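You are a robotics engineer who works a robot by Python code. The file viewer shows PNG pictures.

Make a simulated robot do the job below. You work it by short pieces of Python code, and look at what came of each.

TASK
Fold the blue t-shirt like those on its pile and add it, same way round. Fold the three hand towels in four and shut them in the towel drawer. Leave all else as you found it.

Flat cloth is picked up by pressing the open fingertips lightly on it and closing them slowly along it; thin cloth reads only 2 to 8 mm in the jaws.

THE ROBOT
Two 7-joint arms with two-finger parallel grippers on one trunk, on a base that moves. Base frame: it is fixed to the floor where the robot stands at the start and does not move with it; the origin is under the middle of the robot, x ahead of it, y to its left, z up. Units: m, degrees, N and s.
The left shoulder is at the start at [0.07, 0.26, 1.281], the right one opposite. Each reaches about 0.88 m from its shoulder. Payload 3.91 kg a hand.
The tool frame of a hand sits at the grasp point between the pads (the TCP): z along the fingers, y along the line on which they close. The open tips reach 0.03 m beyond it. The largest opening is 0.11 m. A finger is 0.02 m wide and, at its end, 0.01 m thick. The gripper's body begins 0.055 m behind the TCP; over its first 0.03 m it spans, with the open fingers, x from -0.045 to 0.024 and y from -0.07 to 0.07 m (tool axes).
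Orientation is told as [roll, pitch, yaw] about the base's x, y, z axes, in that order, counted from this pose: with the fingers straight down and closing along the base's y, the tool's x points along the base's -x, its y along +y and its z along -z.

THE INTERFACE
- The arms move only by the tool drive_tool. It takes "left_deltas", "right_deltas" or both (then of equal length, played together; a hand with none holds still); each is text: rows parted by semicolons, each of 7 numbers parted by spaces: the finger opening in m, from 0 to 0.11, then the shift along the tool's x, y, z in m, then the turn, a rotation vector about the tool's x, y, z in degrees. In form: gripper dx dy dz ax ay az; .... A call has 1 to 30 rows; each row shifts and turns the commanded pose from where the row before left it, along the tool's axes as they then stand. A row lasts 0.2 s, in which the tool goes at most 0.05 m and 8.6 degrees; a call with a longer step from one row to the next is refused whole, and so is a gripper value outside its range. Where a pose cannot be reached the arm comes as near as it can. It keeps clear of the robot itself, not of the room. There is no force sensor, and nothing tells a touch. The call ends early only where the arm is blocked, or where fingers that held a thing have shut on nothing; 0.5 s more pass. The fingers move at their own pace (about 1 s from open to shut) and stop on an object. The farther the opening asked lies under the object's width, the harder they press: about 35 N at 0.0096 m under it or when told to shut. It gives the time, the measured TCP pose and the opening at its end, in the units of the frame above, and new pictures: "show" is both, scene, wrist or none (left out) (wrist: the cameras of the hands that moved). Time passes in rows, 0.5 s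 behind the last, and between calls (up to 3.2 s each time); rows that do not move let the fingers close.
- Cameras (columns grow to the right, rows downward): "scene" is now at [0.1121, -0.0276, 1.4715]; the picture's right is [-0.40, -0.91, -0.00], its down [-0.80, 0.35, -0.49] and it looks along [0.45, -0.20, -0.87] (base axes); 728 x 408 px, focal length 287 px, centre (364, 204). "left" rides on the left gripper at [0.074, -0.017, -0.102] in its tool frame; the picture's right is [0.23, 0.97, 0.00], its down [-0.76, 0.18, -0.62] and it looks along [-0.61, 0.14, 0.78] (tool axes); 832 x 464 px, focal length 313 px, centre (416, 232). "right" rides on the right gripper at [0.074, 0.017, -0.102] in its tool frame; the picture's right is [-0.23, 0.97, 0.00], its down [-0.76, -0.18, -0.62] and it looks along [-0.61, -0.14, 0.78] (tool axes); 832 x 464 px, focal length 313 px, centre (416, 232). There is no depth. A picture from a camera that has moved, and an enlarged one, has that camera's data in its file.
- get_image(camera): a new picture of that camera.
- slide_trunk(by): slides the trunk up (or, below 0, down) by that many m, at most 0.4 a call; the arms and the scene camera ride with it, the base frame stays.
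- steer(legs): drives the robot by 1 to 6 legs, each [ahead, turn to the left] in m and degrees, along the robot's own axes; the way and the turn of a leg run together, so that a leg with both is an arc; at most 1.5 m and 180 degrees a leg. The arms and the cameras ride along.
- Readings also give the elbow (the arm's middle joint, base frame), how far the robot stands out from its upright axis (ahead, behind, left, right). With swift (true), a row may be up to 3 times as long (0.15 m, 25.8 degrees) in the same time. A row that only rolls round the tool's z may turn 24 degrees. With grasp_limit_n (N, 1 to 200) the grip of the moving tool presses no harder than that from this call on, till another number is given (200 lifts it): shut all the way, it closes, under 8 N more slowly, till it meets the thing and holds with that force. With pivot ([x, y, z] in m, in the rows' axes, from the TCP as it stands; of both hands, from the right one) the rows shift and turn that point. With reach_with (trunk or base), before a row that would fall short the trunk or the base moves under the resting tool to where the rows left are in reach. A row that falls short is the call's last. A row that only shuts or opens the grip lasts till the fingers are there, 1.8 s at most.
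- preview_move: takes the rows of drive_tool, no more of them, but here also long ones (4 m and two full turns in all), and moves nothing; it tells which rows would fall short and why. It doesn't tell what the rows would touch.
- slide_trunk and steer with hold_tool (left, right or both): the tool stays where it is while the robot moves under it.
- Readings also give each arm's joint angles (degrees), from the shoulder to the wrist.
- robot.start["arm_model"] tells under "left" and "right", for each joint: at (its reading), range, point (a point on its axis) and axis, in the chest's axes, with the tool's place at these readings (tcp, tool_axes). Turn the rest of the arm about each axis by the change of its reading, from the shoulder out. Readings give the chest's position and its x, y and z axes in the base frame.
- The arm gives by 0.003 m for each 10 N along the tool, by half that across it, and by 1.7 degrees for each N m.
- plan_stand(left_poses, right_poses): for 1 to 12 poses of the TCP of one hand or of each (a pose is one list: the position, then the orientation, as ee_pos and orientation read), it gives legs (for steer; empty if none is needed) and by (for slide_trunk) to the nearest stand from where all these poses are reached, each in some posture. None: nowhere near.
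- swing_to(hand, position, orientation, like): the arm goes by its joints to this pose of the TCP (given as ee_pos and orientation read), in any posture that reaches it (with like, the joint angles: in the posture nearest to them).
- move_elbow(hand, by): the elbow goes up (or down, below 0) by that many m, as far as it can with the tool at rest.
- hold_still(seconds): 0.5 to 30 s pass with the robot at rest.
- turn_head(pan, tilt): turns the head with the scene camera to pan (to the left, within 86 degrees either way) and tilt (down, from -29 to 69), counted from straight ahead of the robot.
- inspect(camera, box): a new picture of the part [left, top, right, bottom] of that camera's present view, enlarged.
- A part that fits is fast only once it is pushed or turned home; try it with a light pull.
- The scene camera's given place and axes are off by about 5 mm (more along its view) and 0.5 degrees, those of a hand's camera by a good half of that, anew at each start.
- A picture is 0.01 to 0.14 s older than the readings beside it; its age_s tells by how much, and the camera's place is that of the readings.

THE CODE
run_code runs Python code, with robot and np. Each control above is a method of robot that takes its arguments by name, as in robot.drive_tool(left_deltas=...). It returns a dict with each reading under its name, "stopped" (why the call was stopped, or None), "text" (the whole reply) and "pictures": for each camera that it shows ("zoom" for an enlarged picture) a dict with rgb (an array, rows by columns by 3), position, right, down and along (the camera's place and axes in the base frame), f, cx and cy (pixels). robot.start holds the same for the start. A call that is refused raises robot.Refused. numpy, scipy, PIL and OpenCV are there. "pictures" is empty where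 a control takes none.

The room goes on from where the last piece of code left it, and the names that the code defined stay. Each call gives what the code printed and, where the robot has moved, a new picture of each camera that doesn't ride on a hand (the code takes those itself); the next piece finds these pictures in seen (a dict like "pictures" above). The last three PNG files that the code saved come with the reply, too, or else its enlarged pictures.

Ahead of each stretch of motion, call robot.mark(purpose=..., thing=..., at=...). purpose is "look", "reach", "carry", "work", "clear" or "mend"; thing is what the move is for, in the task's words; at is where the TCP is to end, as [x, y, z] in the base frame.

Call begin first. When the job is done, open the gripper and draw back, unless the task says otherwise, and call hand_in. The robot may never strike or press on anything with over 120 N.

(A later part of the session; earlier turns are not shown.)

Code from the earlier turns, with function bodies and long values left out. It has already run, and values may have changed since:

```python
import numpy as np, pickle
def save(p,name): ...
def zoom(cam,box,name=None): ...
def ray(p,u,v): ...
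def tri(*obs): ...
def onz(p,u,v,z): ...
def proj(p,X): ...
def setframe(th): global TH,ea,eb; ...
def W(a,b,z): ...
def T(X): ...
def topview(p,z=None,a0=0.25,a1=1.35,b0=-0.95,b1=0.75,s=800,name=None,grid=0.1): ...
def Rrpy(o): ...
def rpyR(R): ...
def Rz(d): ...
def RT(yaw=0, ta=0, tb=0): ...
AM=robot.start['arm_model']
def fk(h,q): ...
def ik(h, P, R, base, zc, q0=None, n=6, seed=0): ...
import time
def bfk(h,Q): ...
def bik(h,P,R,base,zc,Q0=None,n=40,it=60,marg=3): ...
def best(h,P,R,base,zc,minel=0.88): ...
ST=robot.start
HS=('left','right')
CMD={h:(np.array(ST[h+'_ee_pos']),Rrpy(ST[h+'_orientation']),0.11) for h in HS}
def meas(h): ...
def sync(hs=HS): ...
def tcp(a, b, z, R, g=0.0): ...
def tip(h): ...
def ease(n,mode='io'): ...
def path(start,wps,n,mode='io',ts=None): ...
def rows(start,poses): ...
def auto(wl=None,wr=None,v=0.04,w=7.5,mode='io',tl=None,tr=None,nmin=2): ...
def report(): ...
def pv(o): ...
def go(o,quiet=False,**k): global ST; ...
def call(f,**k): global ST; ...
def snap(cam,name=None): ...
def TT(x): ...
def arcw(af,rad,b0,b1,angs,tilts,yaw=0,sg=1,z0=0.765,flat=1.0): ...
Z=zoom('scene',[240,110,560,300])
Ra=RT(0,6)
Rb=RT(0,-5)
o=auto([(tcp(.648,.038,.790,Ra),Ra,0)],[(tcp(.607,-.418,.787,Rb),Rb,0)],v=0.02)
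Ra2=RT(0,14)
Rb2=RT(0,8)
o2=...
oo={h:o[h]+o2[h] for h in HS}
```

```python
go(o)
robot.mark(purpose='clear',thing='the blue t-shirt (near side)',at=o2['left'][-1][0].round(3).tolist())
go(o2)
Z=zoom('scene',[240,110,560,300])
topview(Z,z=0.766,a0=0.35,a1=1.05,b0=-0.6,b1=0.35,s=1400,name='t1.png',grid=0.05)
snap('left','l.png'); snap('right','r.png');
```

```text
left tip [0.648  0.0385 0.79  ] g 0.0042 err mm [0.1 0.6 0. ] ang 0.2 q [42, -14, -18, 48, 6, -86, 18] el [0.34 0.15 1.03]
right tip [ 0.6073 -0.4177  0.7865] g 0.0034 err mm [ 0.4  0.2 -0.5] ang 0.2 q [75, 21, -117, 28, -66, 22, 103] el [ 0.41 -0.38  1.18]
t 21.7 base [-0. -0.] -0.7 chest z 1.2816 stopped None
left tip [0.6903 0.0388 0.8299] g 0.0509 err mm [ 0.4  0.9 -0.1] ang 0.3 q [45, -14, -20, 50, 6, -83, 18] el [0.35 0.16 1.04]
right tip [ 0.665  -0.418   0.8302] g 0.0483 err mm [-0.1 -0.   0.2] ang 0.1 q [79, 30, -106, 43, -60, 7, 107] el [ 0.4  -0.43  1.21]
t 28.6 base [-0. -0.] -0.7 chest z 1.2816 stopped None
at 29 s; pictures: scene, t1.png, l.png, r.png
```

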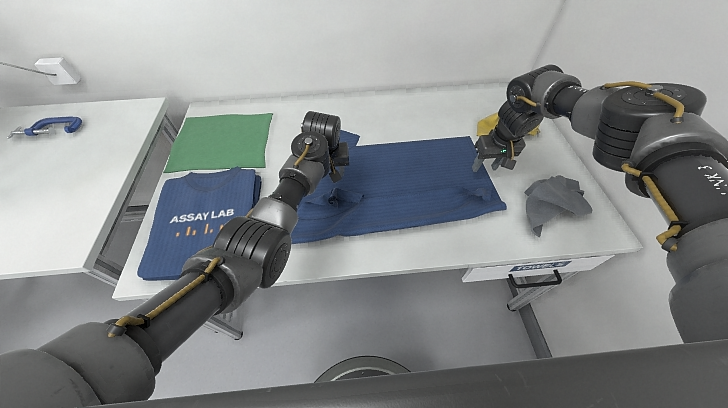

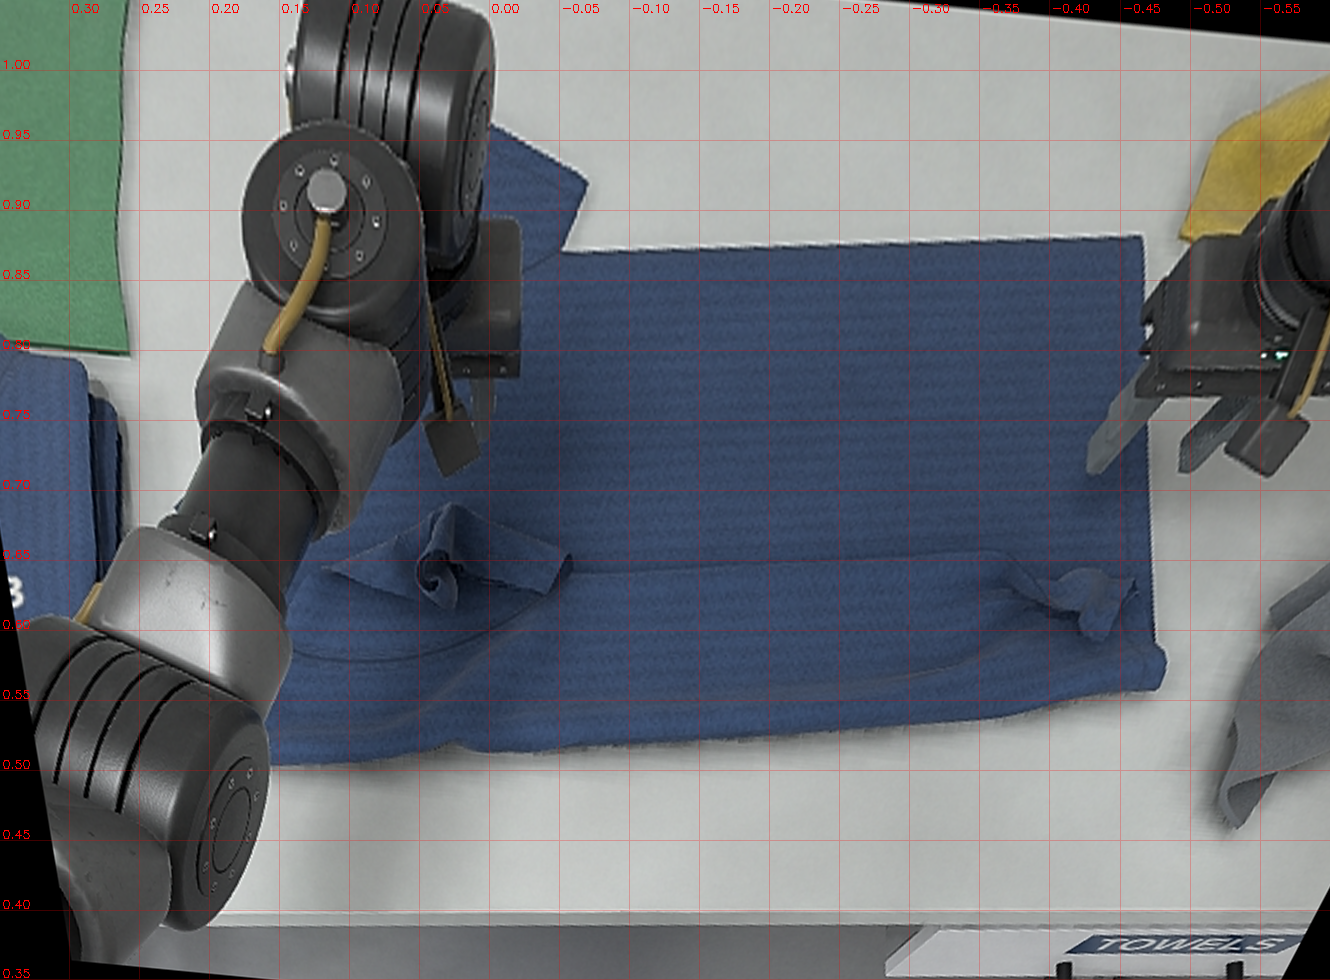

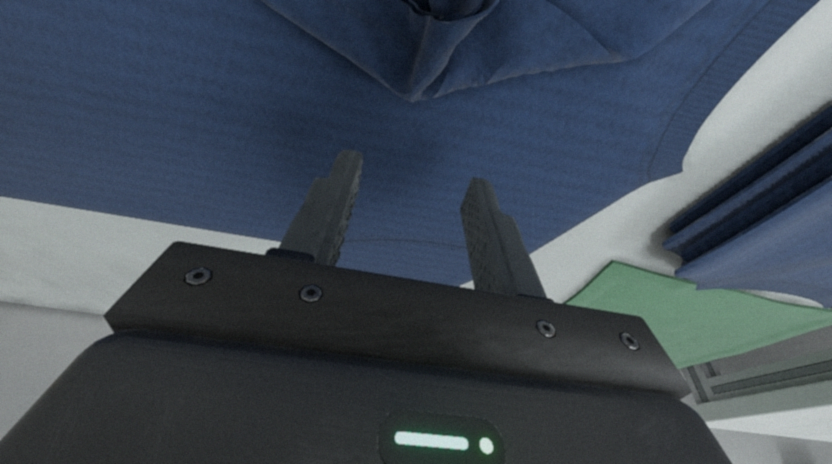

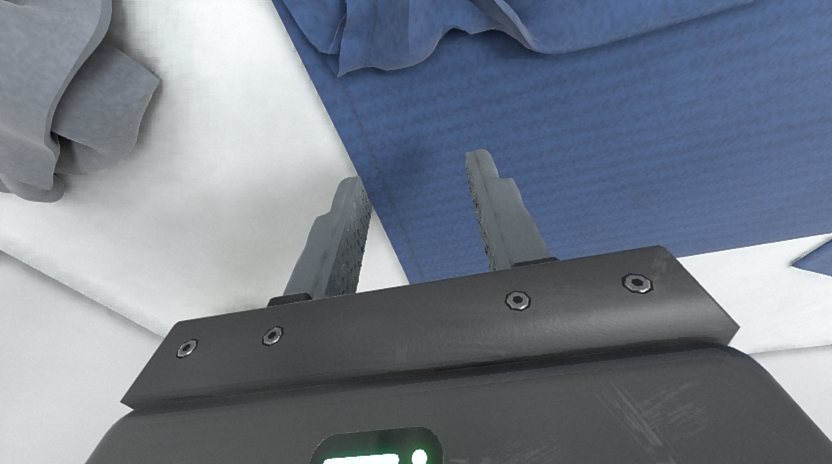

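```python
Za=zoom('scene',[290,175,380,230],'z1.png'); Zb=zoom('scene',[425,175,525,232],'z2.png'); zoom('right',[250,0,650,150],'z3.png');
```

```text
at 29 s; pictures: z1.png, z2.png, z3.png
```

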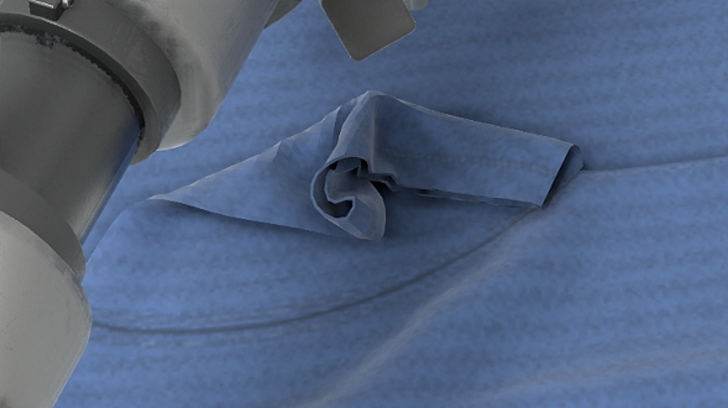

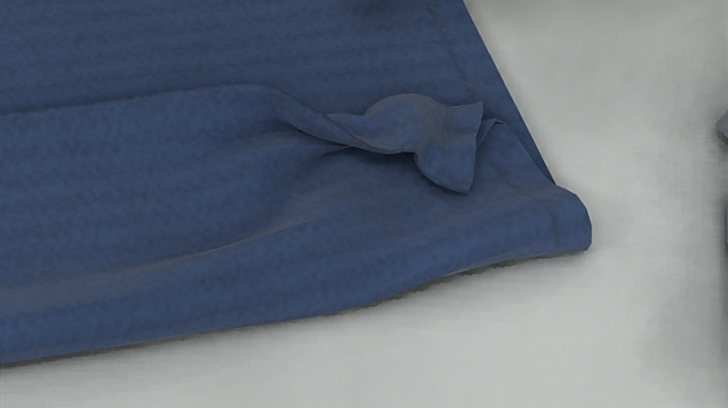

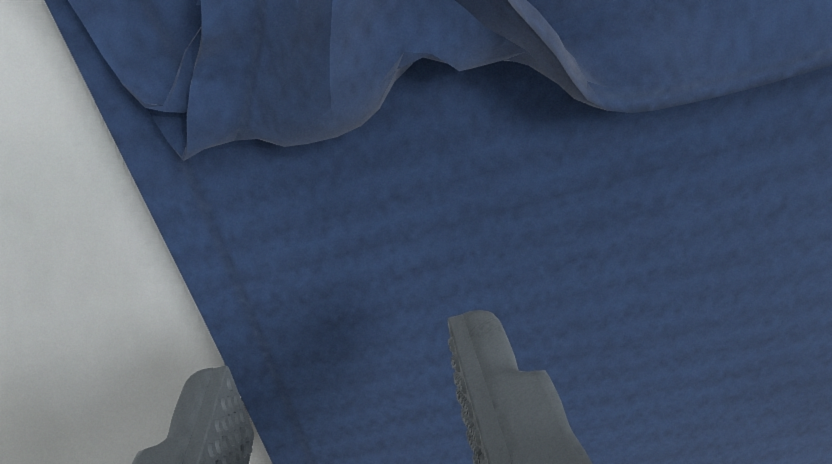

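```python
RL=RT(-90,4);RR=RT(90,15)
o=auto([(tcp(.598,.018,.805,RL),RL,0.0)],[(tcp(.595,-.43,.812,RR),RR,0.04)],w=8.4,mode='lin'); print(len(o['left'])); pv(o)
```

```text
11
every row is in reach
at 29 s; pictures: scene
```

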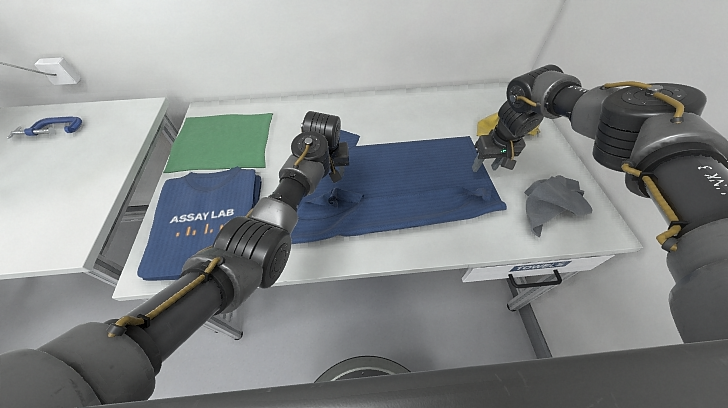

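```python
robot.mark(purpose='mend',thing='the blue t-shirt (turned-back sleeve end and hem corner)',at=o['left'][-1][0].round(3).tolist())
go(o)
L3=snap('left','l.png'); R3=snap('right','r.png');
```

```text
left tip [0.5974 0.0187 0.8054] g 0.0 err mm [-0.5  0.6 -0.3] ang 0.2 q [38, -14, -14, 58, -38, -96, -33] el [0.32 0.16 1.01]
right tip [ 0.5944 -0.4302  0.8142] g 0.0395 err mm [-0.6 -0.2 -0.4] ang 0.0 q [84, 45, -123, 79, -41, -6, 35] el [ 0.35 -0.51  1.24]
t 31.4 base [-0. -0.] -0.7 chest z 1.2831 stopped None
at 31 s; pictures: scene, l.png, r.png
```

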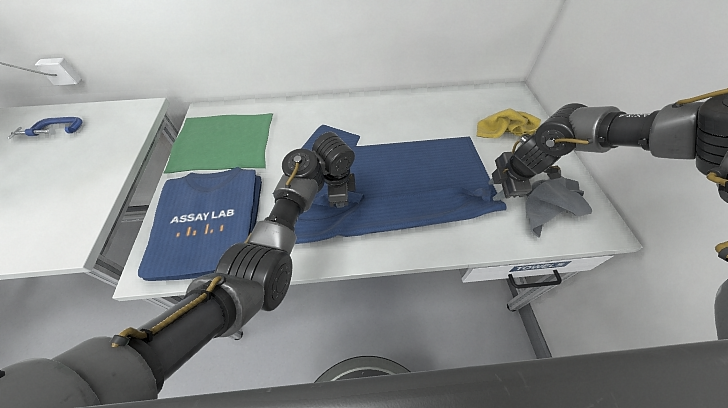

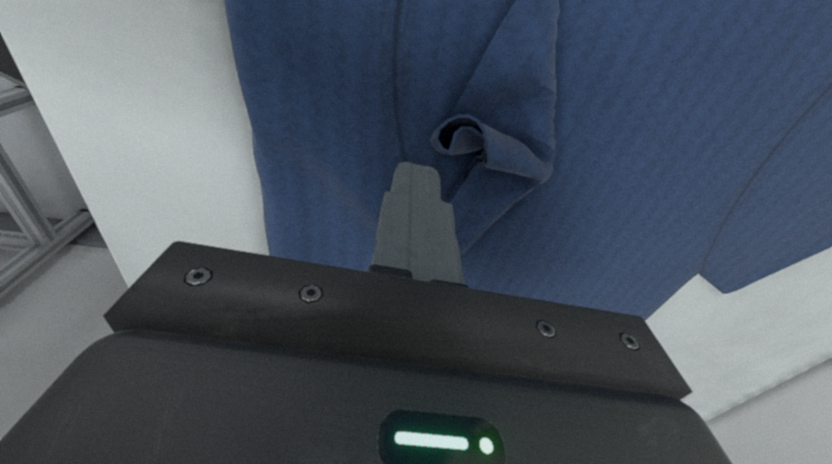

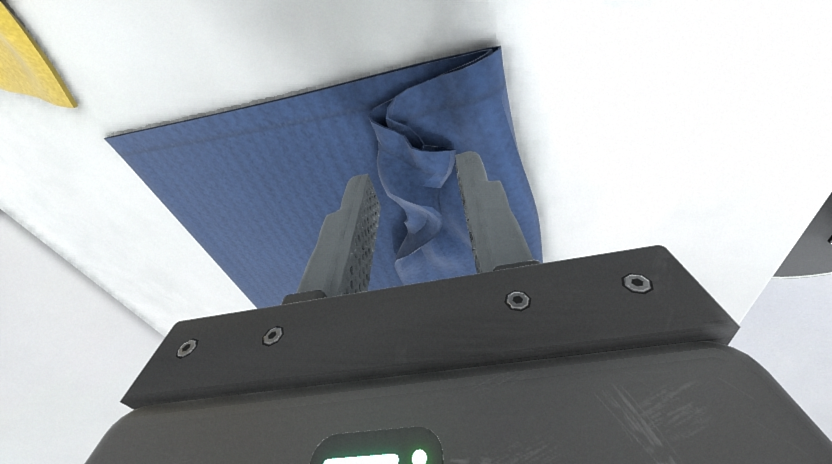

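```python
ZR=zoom('right',[310,30,560,230],'z1.png'); ZLs=zoom('left',[370,60,620,260],'z2.png')
print(ZR['f'],ZR['cx'],ZR['cy'])
```

```text
726.3 371.9 468.6
at 31 s; pictures: z1.png, z2.png
```

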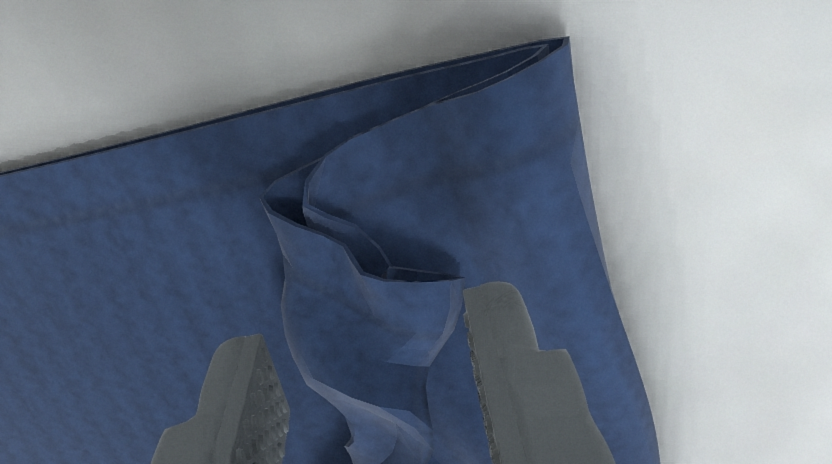

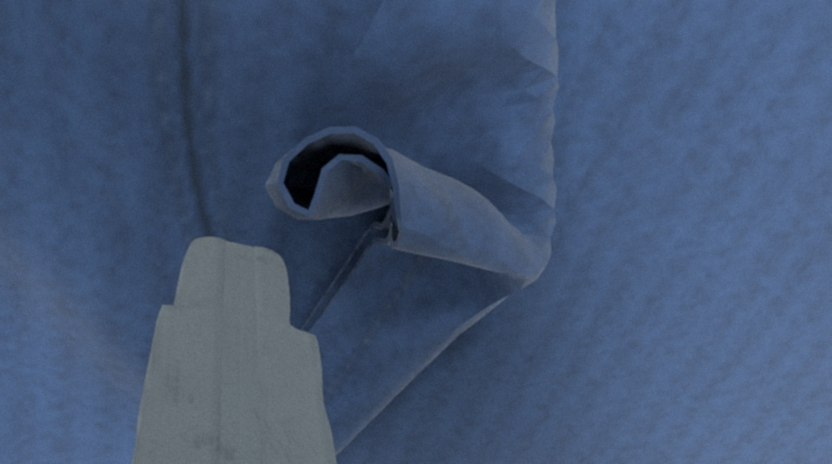

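```python
print('hem tip',TT(tri((ZR,463,279),(Zb,467,193))),'crease',TT(tri((ZR,263,203),(Zb,483,102))),'fold',TT(tri((ZR,569,37),(Zb,590,248))))
for z in (0.77,0.775,0.78): print(z,T(onz(ZR,463,279,z)).round(3),T(onz(ZR,263,203,z)).round(3),T(onz(ZR,569,37,z)).round(3),'| L',T(onz(ZLs,266,188,z)).round(3),T(onz(ZLs,548,262,z)).round(3))
print('apex',TT(tri((ZLs,545,272),(Za,372,91))),'tipcurl',TT(tri((ZLs,268,190),(Za,380,238))),'rim',TT(tri((ZLs,393,170),(Za,350,158))))
```

```text
hem tip (array([ 0.5808, -0.4287,  0.7786]), [0.0007, 0.0007]) crease (array([ 0.627 , -0.4526,  0.7774]), [0.0013, 0.0013]) fold (array([ 0.5538, -0.4738,  0.772 ]), [0.0003, 0.0003])
0.77 [ 0.582 -0.425  0.77 ] [ 0.629 -0.451  0.77 ] [ 0.554 -0.474  0.77 ] | L [0.606 0.027 0.77 ] [0.685 0.022 0.77 ]
0.775 [ 0.581 -0.427  0.775] [ 0.627 -0.452  0.775] [ 0.553 -0.474  0.775] | L [0.605 0.029 0.775] [0.682 0.024 0.775]
0.78 [ 0.58 -0.43  0.78] [ 0.624 -0.454  0.78 ] [ 0.553 -0.475  0.78 ] | L [0.604 0.031 0.78 ] [0.678 0.026 0.78 ]
apex (array([0.6756, 0.0255, 0.7855]), [0.0002, 0.0002]) tipcurl (array([0.6069, 0.0271, 0.7756]), [0.0019, 0.0019]) rim (array([0.6326, 0.0391, 0.7902]), [0.0063, 0.0063])
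at 31 s; pictures: none, as the robot has not moved
```

```python
def tc(a,b,z,R): return W(a,b,z)-0.03*R[:,2]   # TCP from the centre of the fingertips
RL=RT(-90,3);RR=RT(90,10)
o=auto([(tc(.591,.027,.7615,RL),RL,0.0)],[(tc(.588,-.421,.7745,RR),RR,0.037)],v=0.015,mode='o')
o2={'left':path(o['left'][-1],[(tc(.646,.03,.7645,RL),RL,0.11)],9,'lin'),
    'right':path(o['right'][-1],[(tc(.604,-.421,.773,RR),RR,0.0)],6,'lin')}
o2['right']+= [o2['right'][-1]]*3
pv({h:o[h]+o2[h] for h in HS})
robot.mark(purpose='mend',thing='the blue t-shirt (turned-back sleeve end and hem corner)',at=o['left'][-1][0].round(3).tolist())
go(o)
zoom('right',[290,80,540,260],'z1.png'); zoom('left',[320,80,620,260],'z2.png');
```

```text
every row is in reach
left tip [0.5918 0.0269 0.7642] g 0.0 err mm [ 0.8 -0.2  2.7] ang 0.2 q [38, -11, -18, 52, -36, -88, -33] el [0.32 0.17 1.01]
right tip [ 0.5875 -0.4216  0.7745] g 0.0365 err mm [-0.6 -0.7  0.1] ang 0.3 q [80, 40, -123, 71, -42, -1, 34] el [ 0.36 -0.49  1.21]
t 33.0 base [-0. -0.] -0.7 chest z 1.2832 stopped None
at 33 s; pictures: scene, z1.png, z2.png
```

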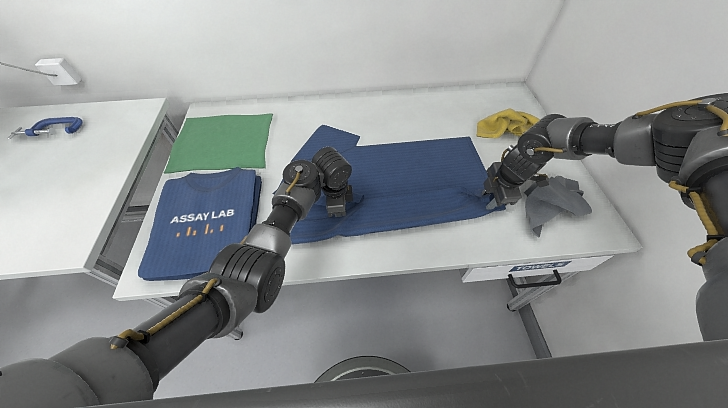

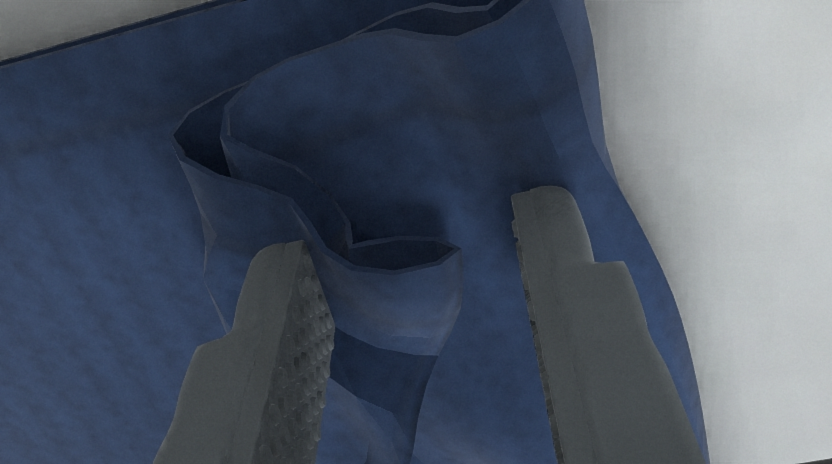

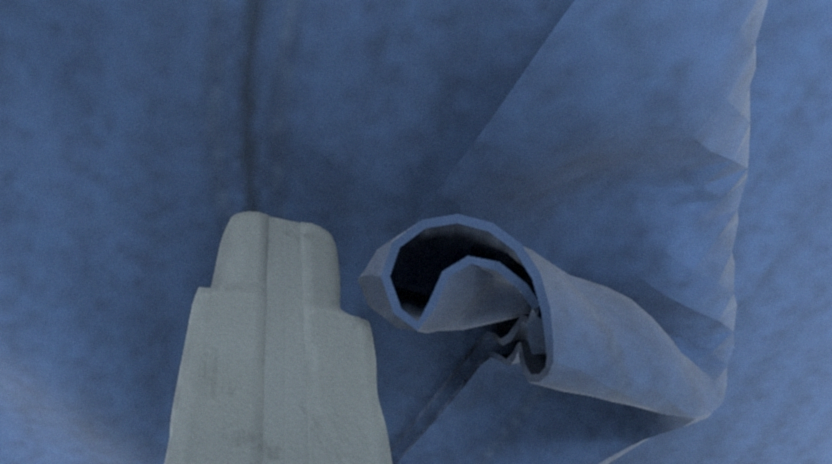

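```python
go(o2)
zoom('right',[290,80,540,260],'z1.png'); snap('left','l.png'); zoom('scene',[260,130,540,260],'z2.png');
```

```text
left tip [0.6446 0.0309 0.7667] g 0.1098 err mm [-1.1  0.8  2.2] ang 0.6 q [51, -13, -20, 27, -27, -76, -41] el [0.38 0.16 1.08]
right tip [ 0.6033 -0.4211  0.7731] g 0.0034 err mm [-0.7 -0.2  0.2] ang 0.1 q [79, 38, -122, 65, -42, 2, 33] el [ 0.37 -0.47  1.21]
t 35.2 base [-0. -0.] -0.7 chest z 1.2831 stopped None
at 35 s; pictures: scene, z1.png, l.png, z2.png
```

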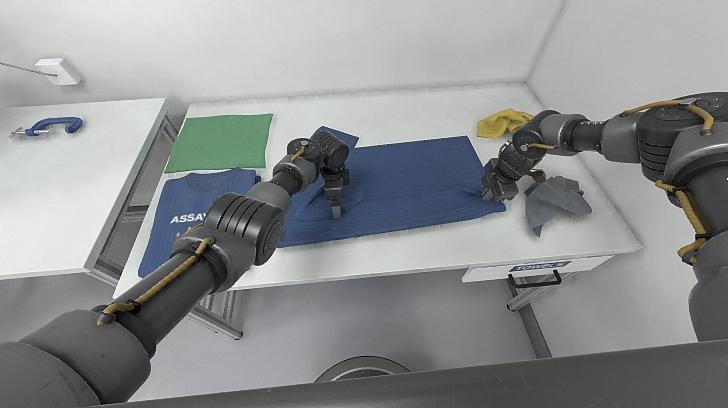

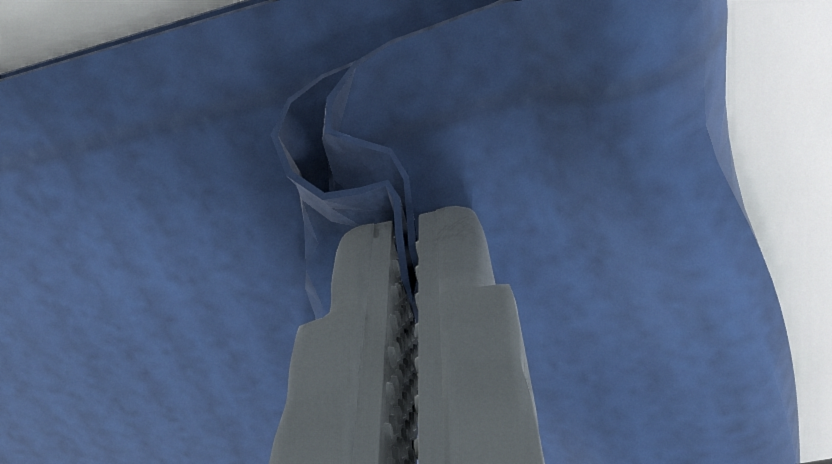

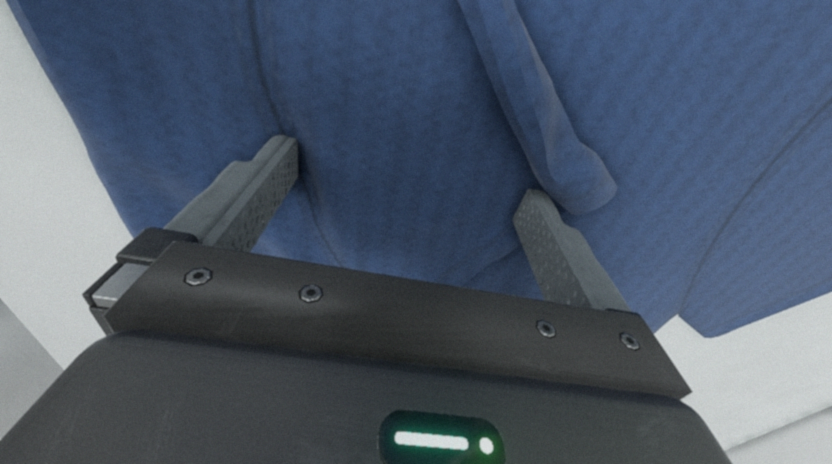

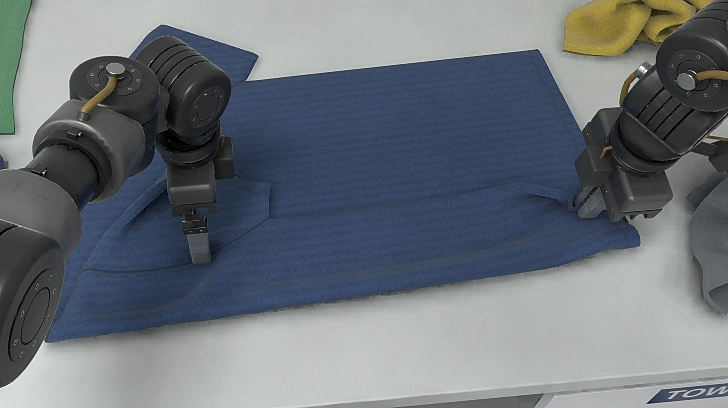

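```python
RR=RT(90,10);RR2=RT(90,5)
o=auto(None,[(tc(.585,-.428,.825,RR),RR,0),(tc(.535,-.435,.862,RR),RR,0),(tc(.482,-.437,.858,RR2),RR2,0)],v=0.025); pv(o)
robot.mark(purpose='mend',thing='the blue t-shirt (re-lay the near hem corner)',at=o['right'][-1][0].round(3).tolist())
go(o)
Z=zoom('scene',[240,110,560,300])
topview(Z,z=0.766,a0=0.35,a1=1.05,b0=-0.6,b1=0.35,s=1400,name='t1.png',grid=0.05); snap('right','r.png');
```

```text
every row is in reach
left tip [0.6448 0.0311 0.7668] g 0.1098 err mm [-1.   1.   2.3] ang 0.5 q [51, -13, -20, 28, -27, -76, -40] el [0.38 0.16 1.08]
right tip [ 0.4809 -0.4373  0.8579] g 0.0034 err mm [-1.1 -0.3 -0.1] ang 0.1 q [92, 56, -122, 100, -56, -7, 42] el [ 0.3  -0.56  1.27]
t 37.8 base [-0. -0.] -0.7 chest z 1.2821 stopped None
at 38 s; pictures: scene, t1.png, r.png
```

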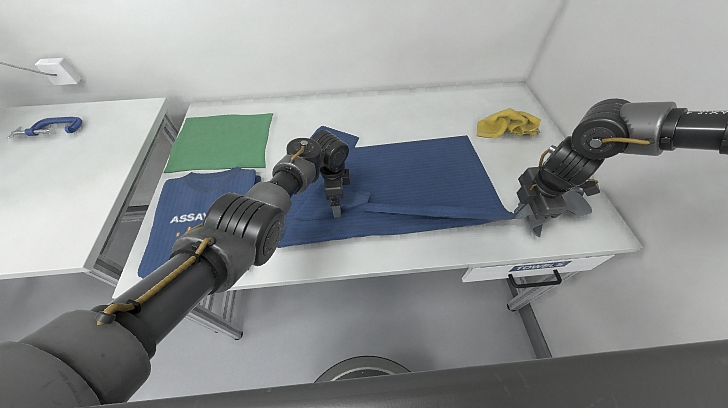

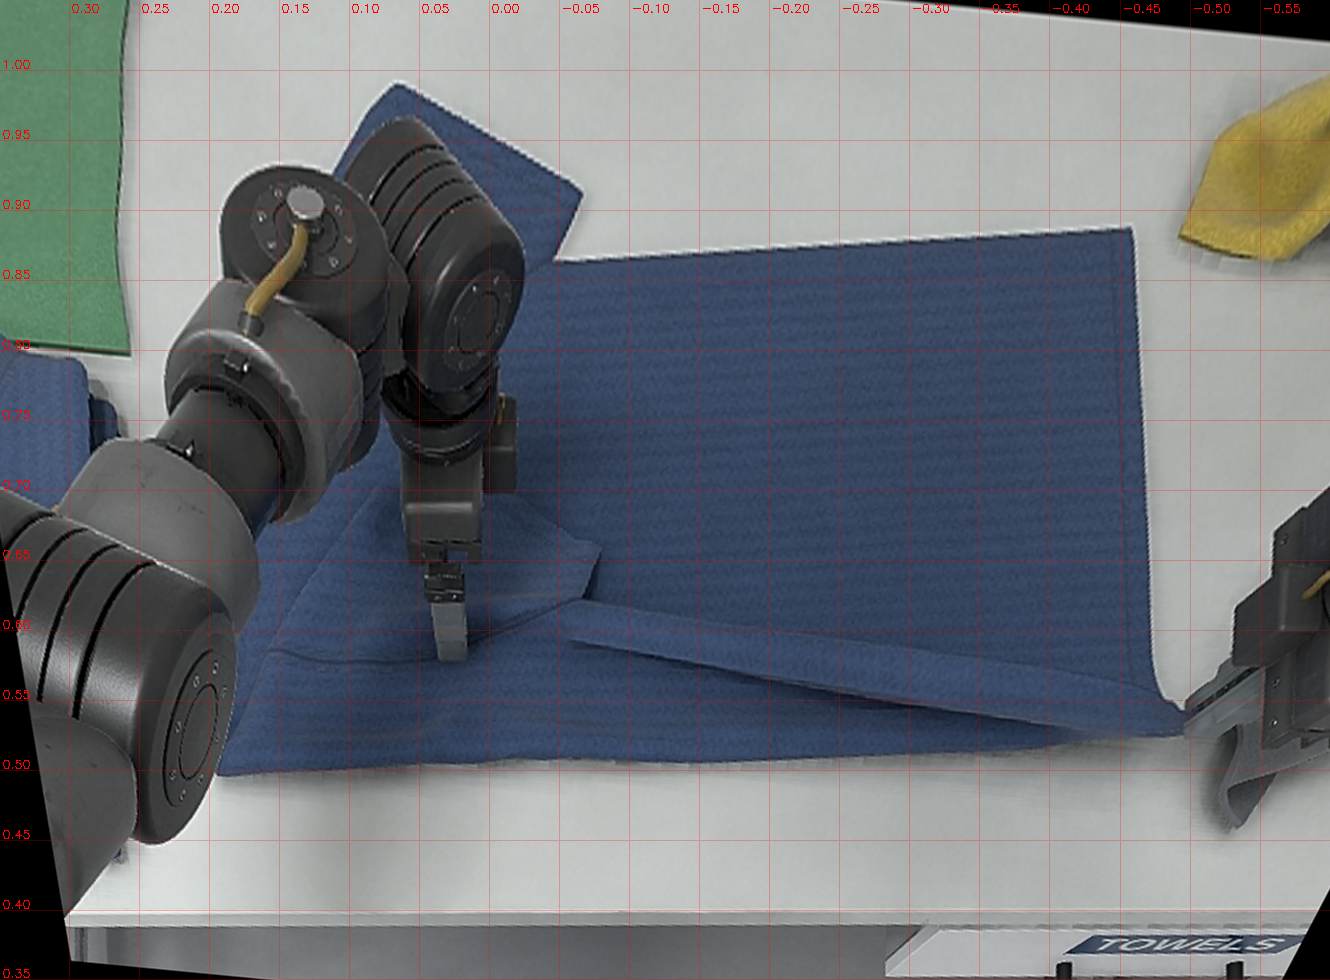

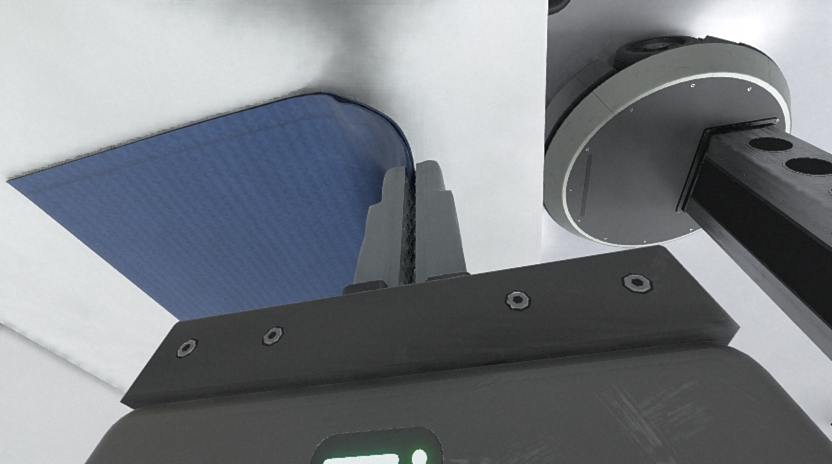

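```python
Rp=snap('right')
for z in (0.2,0.25,0.3): print(z,[T(onz(Rp,*q,z))[:2].round(3).tolist() for q in [(708,135),(683,208),(775,124),(562,200),(700,75)]])
Ra=RT(90,0);Rb=RT(90,-6);Rc=RT(90,-10)
o=auto(None,[(tc(.53,-.443,.858,Ra),Ra,0),(tc(.585,-.449,.83,Rb),Rb,0),(tc(.612,-.452,.778,Rc),Rc,0)],v=0.025); pv(o)
robot.mark(purpose='mend',thing='the blue t-shirt (re-lay the near hem corner)',at=o['right'][-1][0].round(3).tolist())
go(o)
Z=zoom('scene',[240,110,560,300])
topview(Z,z=0.766,a0=0.35,a1=1.05,b0=-0.6,b1=0.35,s=1400,name='t1.png',grid=0.05); snap('right','r.png');
```

```text
0.2 [[-0.103, -0.072], [-0.106, 0.147], [-0.236, -0.072], [0.22, 0.063], [-0.045, -0.22]]
0.25 [[-0.068, -0.1], [-0.07, 0.105], [-0.192, -0.1], [0.235, 0.026], [-0.013, -0.238]]
0.3 [[-0.032, -0.127], [-0.035, 0.063], [-0.149, -0.128], [0.249, -0.01], [0.018, -0.257]]
right hand would fall short: row 9, 10 (row 9: joint 3 at its end (1 is at the shoulder); short by 0.008 m and 1.0 degrees; another posture of the arm reaches the last pose; with reach_with the robot looks for a place from which the rows are in reach)
left tip [0.6449 0.0311 0.7668] g 0.1098 err mm [-0.8  1.   2.3] ang 0.6 q [51, -13, -20, 28, -27, -76, -40] el [0.38 0.16 1.08]
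right tip [ 0.6057 -0.4503  0.7955] g 0.0034 err mm [-6.9  1.9 17.7] ang 1.3 q [76, 17, -147, 22, -53, 48, 24] el [ 0.42 -0.36  1.17]
t 39.9 base [-0. -0.] -0.7 chest z 1.2817 stopped None
at 40 s; pictures: scene, t1.png, r.png
```

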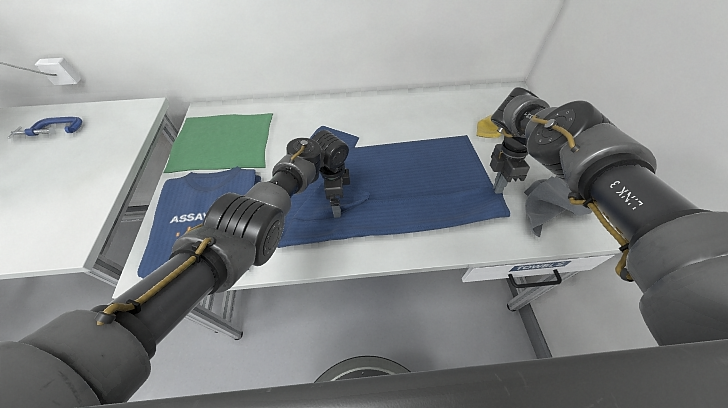

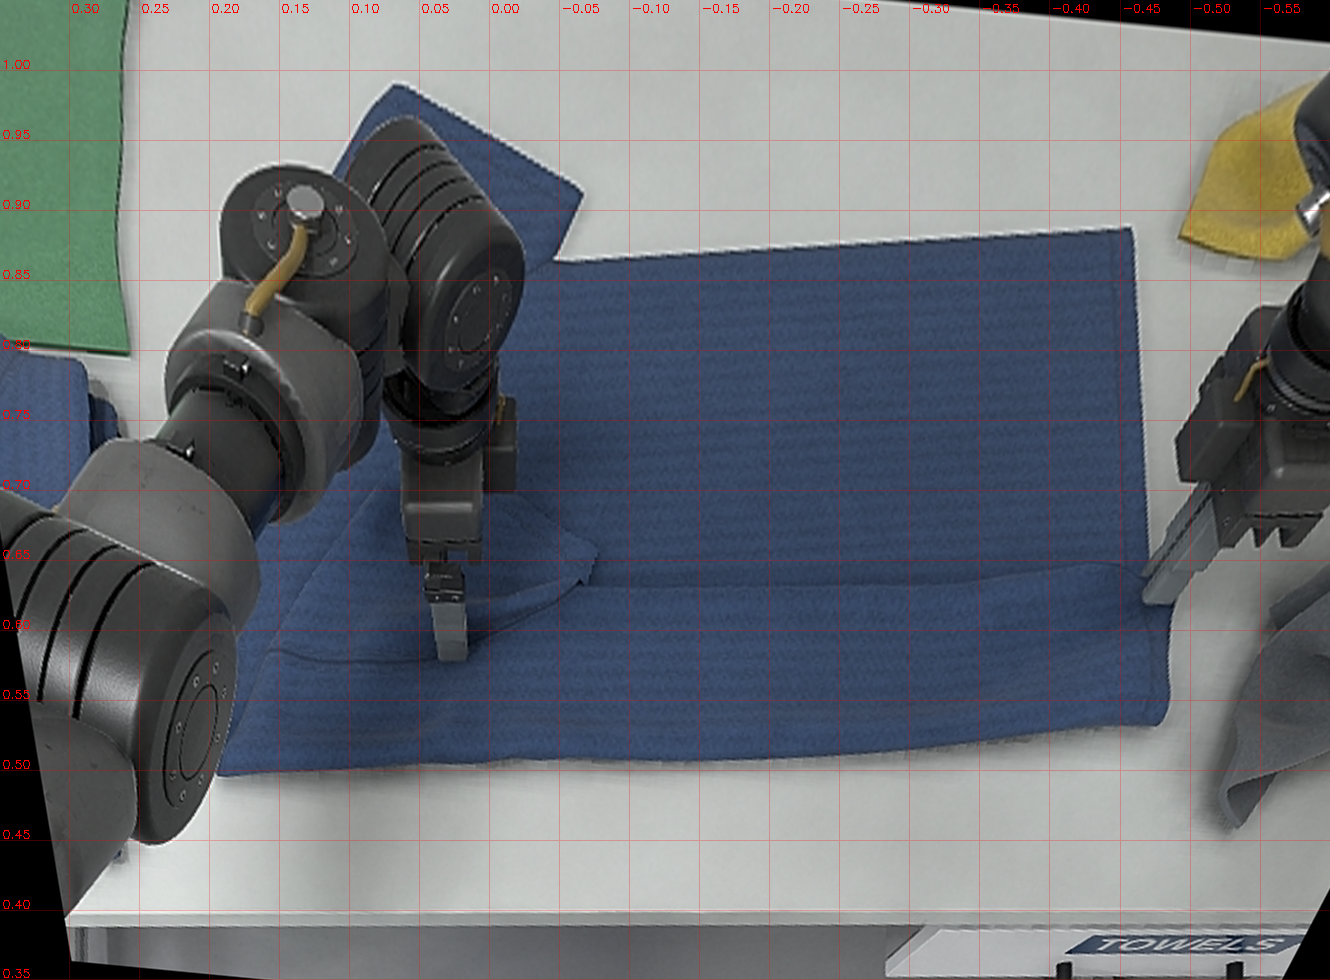

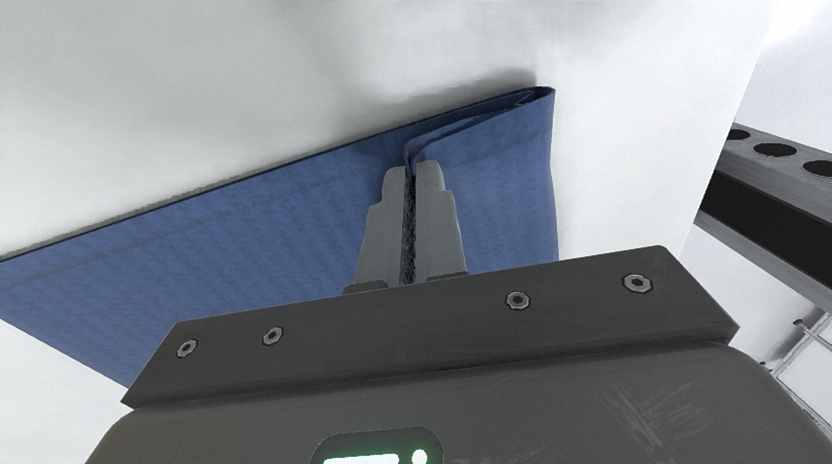

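```python
print(ST['text'])
print(np.array(CMD['right'][0]).round(4), o['right'][-2][0].round(4))
_go=go
def go(o,quiet=False,force=False,**k):
    if not force and 'reach_with' not in k:
        kw={h+'_deltas':rows(CMD[h],o[h][:30])[0] for h in o}
        t=robot.preview_move(**kw)['text']
        if 'every row is in reach' not in t:
            print('NOT RUN:',t); raise Exception('out of reach')
    return _go(o,quiet,**k)
sync(['right'])
print(robot.preview_move(right_deltas='0 0 0 0 0 0 0'))
```

```text
t: 39.9
left_ee_pos: [0.5461, 0.342, 0.7968]
left_orientation: [2.5, 0.2, -60.5]
left_grip_width: 0.1098
left_joint angles: [51.3, -12.6, -19.6, 27.7, -27.4, -75.8, -40.4]
left_elbow: [0.248, 0.327, 1.075]
right_ee_pos: [0.7525, -0.0939, 0.8252]
right_orientation: [8.8, 0.3, 119.5]
right_grip_width: 0.0034
right_joint angles: [76.1, 17.0, -146.6, 22.1, -53.4, 48.4, 24.0]
right_elbow: [0.539, -0.109, 1.169]
right hand out of reach, approached as far as the arm can: row 9 (row 9: joint 3 at its end (1 is at the shoulder); short by 0.008 m and 1.0 degrees)
right joints allow a turn about the tool's z of: [150.0, -200.0]
trunk travel left (down, up): [-0.792, 0.148]
robot x, y, heading: [-0.0, -0.0001, 28.6]
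stands out: [0.71, 0.28, 0.33, 0.54]
chest position: [-0.0003, -0.0, 1.2817]
chest axes: [[0.8769, 0.4807, 0.0002], [-0.4807, 0.8769, -0.0001], [-0.0003, 0.0, 1.0]]
head pan, tilt: [-4.9, 55.1]
[ 0.7595 -0.0921  0.8075] [ 0.7565 -0.0934  0.8177]
{'stopped': None, 'text': 'every row is in reach', 'every row is in reach': '', 'pictures': {}}
at 40 s; pictures: scene
```

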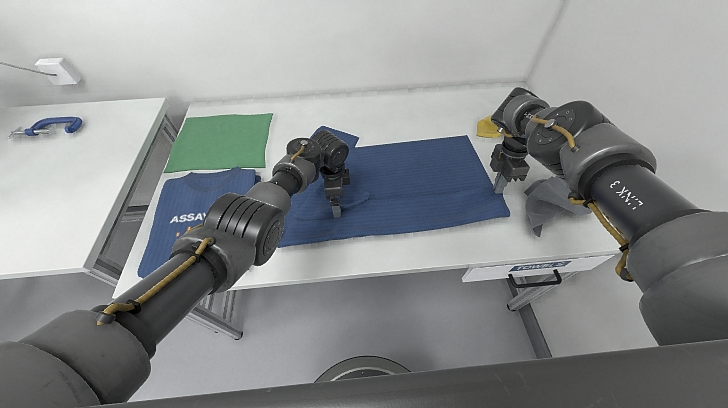

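```python
Ra=RT(90,1);Rb=RT(90,4);Rc=RT(90,8)
pr=path(CMD['right'],[(tc(.614,-.452,.777,Ra),Ra,0)],3)
pr+=path(pr[-1],[(tc(.626,-.452,.775,Ra),Ra,0.025)],2,'lin')
pr+=path(pr[-1],[(tc(.662,-.452,.776,Rb),Rb,0.035),(tc(.66,-.447,.84,Rc),Rc,0.04)],6,ts=[0,.45,1])
RL=RT(-90,3);RL2=RT(-95,6)
pl=[CMD['left']]*5+path(CMD['left'],[(tc(.648,.03,.785,RL),RL,0.11),(tc(.655,.03,.84,RL2),RL2,0.045)],6,ts=[0,.4,1])
o={'left':pl,'right':pr}
robot.mark(purpose='clear',thing='the blue t-shirt (near side)',at=pr[-1][0].round(3).tolist())
go(o)
Z=zoom('scene',[240,110,560,300])
topview(Z,z=0.766,a0=0.35,a1=1.05,b0=-0.6,b1=0.35,s=1400,name='t1.png',grid=0.05); snap('right','r.png'); snap('left','l.png');
```

```text
left tip [0.6553 0.0313 0.8395] g 0.0445 err mm [ 0.4  1.3 -0.4] ang 0.3 q [49, -12, -13, 46, -40, -90, -37] el [0.37 0.17 1.06]
right tip [ 0.6603 -0.4482  0.8403] g 0.0391 err mm [ 0.3 -1.3  0.3] ang 0.3 q [81, 32, -113, 44, -57, 12, 18] el [ 0.4  -0.44  1.22]
t 43.0 base [-0. -0.] -0.7 chest z 1.2822 stopped None
at 43 s; pictures: scene, t1.png, r.png, l.png
```

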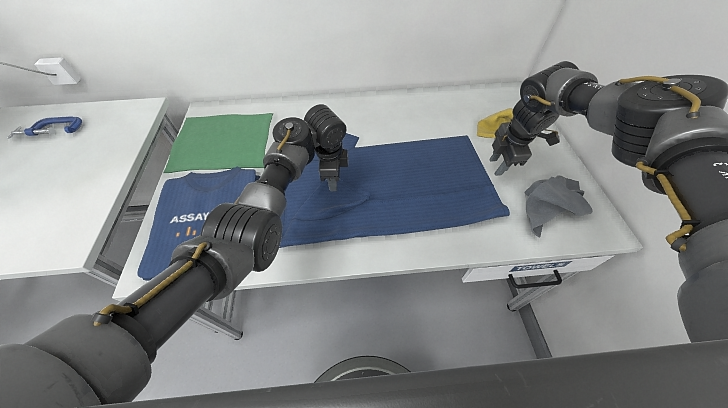

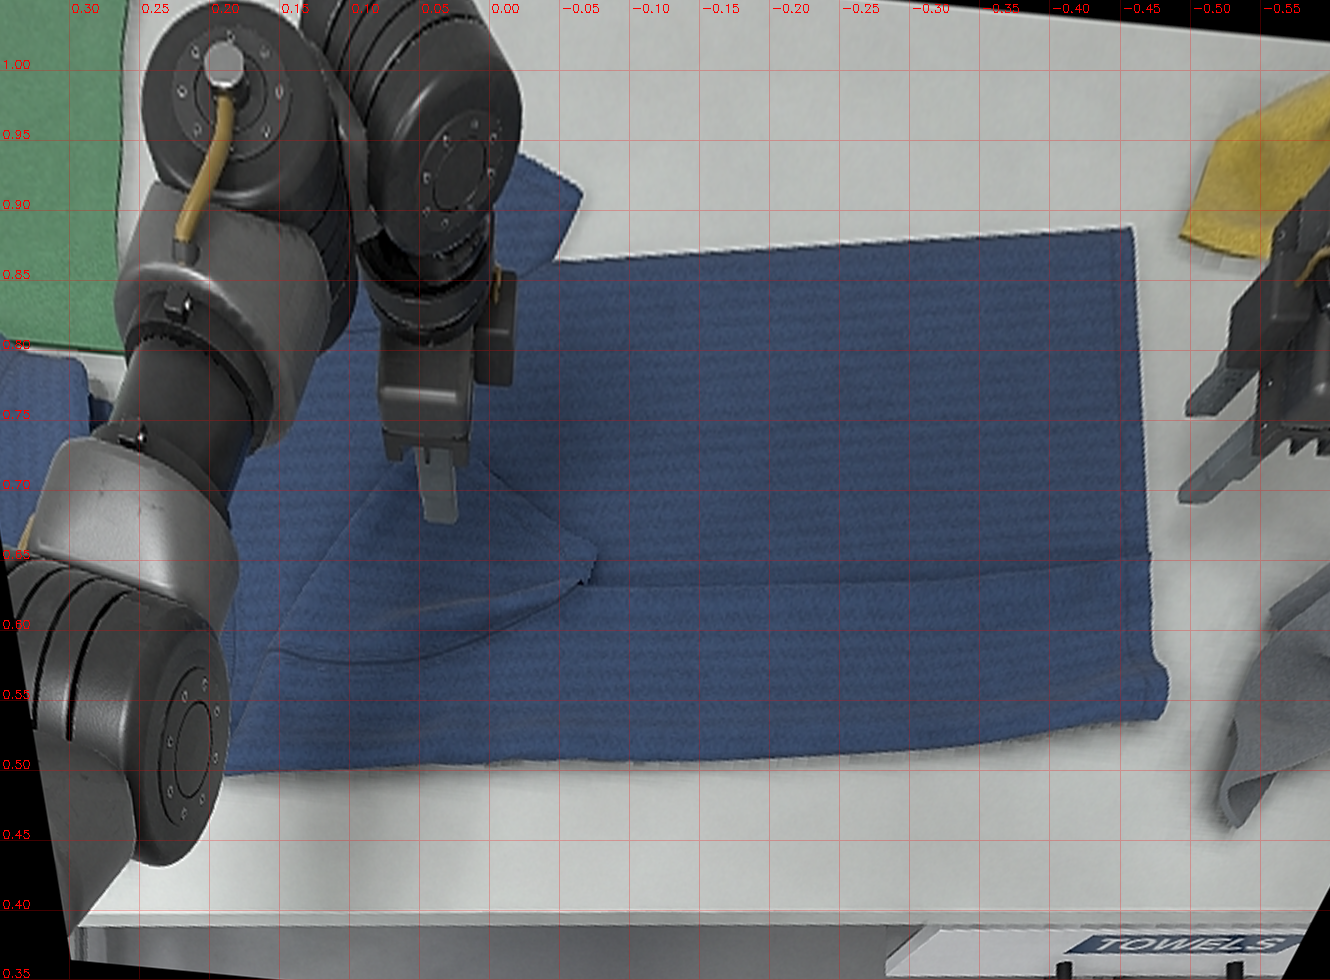

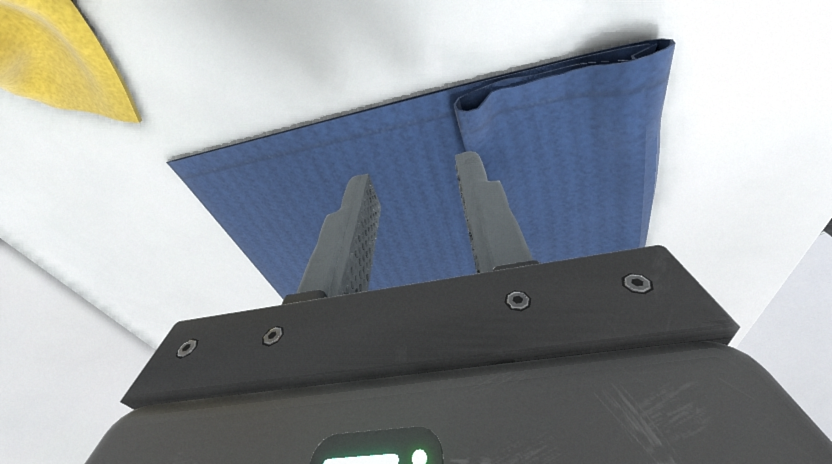

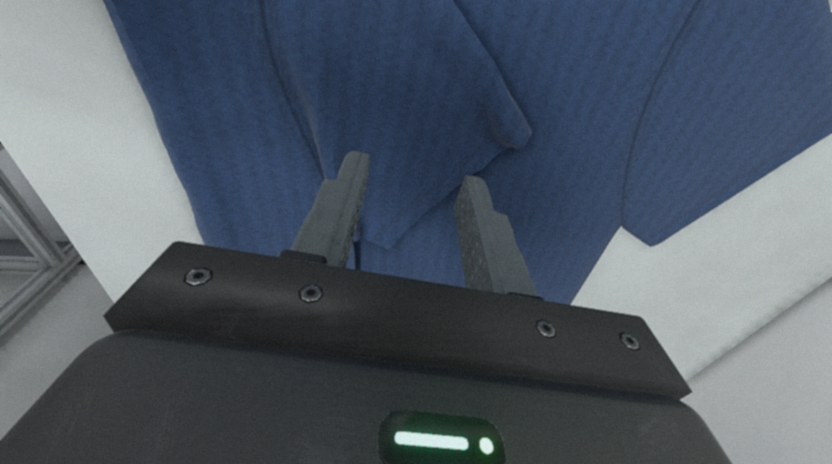

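```python
def sols(h,P,R,base,zc,minel=0.87,n=24,it=45):
    e,Q,el=bik(h,P,R,base,zc,n=n,it=it); rg=np.array(AM[h]['range'])
    m=np.minimum(Q-rg[:,0],rg[:,1]-Q)[:,:6].min(1); ok=(e<0.002)&(el[:,2]>minel)
    return Q[ok],m[ok]
def marg(h,P,R,base,zc):
    Q,m=sols(h,P,R,base,zc); return int(m.max()) if len(m) else -1
KL=[(.96,.03,.762,0),(.89,.035,.90,10),(.77,.04,.945,22),(.65,.035,.89,28),(.575,.03,.778,28)]
KR=[(.875,-.445,.762,0),(.785,-.447,.85,18),(.70,-.45,.775,35)]
t0=time.time()
for base in [(0.24,-0.03,-12),(0.27,-0.03,-12),(0.3,0,0),(0.27,-0.1,0),(0.25,-0.13,-8),(0.24,-0.08,-18)]:
    for zc in (1.2,1.28):
        print(base,zc,[marg('left',tc(a,b,z,RT(-90,t)),RT(-90,t),base,zc) for a,b,z,t in KL],[marg('right',tc(a,b,z,RT(90,t)),RT(90,t),base,zc) for a,b,z,t in KR])
print(time.time()-t0)
```

```text
(0.24, -0.03, -12) 1.2 [23, 4, 13, -1, -1] [24, 6, 31]
(0.24, -0.03, -12) 1.28 [8, 5, 8, 3, 12] [-1, 15, 42]
(0.27, -0.03, -12) 1.2 [19, 7, 12, -1, -1] [24, 4, 26]
(0.27, -0.03, -12) 1.28 [24, 5, 5, -1, 9] [24, 12, 37]
(0.3, 0, 0) 1.2 [9, 3, 15, -1, -1] [10, 11, 17]
(0.3, 0, 0) 1.28 [-1, 4, 10, -1, 8] [18, 5, 30]
(0.27, -0.1, 0) 1.2 [17, 3, 12, -1, 3] [13, 5, 13]
(0.27, -0.1, 0) 1.28 [-1, 4, 8, 5, 15] [20, 8, 26]
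(0.25, -0.13, -8) 1.2 [25, 3, 9, -1, -1] [18, 3, 18]
(0.25, -0.13, -8) 1.28 [21, 3, 5, -1, 11] [26, 12, 32]
(0.24, -0.08, -18) 1.2 [15, 7, 7, -1, -1] [8, 5, 32]
(0.24, -0.08, -18) 1.28 [32, 7, 4, -1, 11] [-1, 17, 44]
4.360940933227539
at 43 s; pictures: none, as the robot has not moved
```

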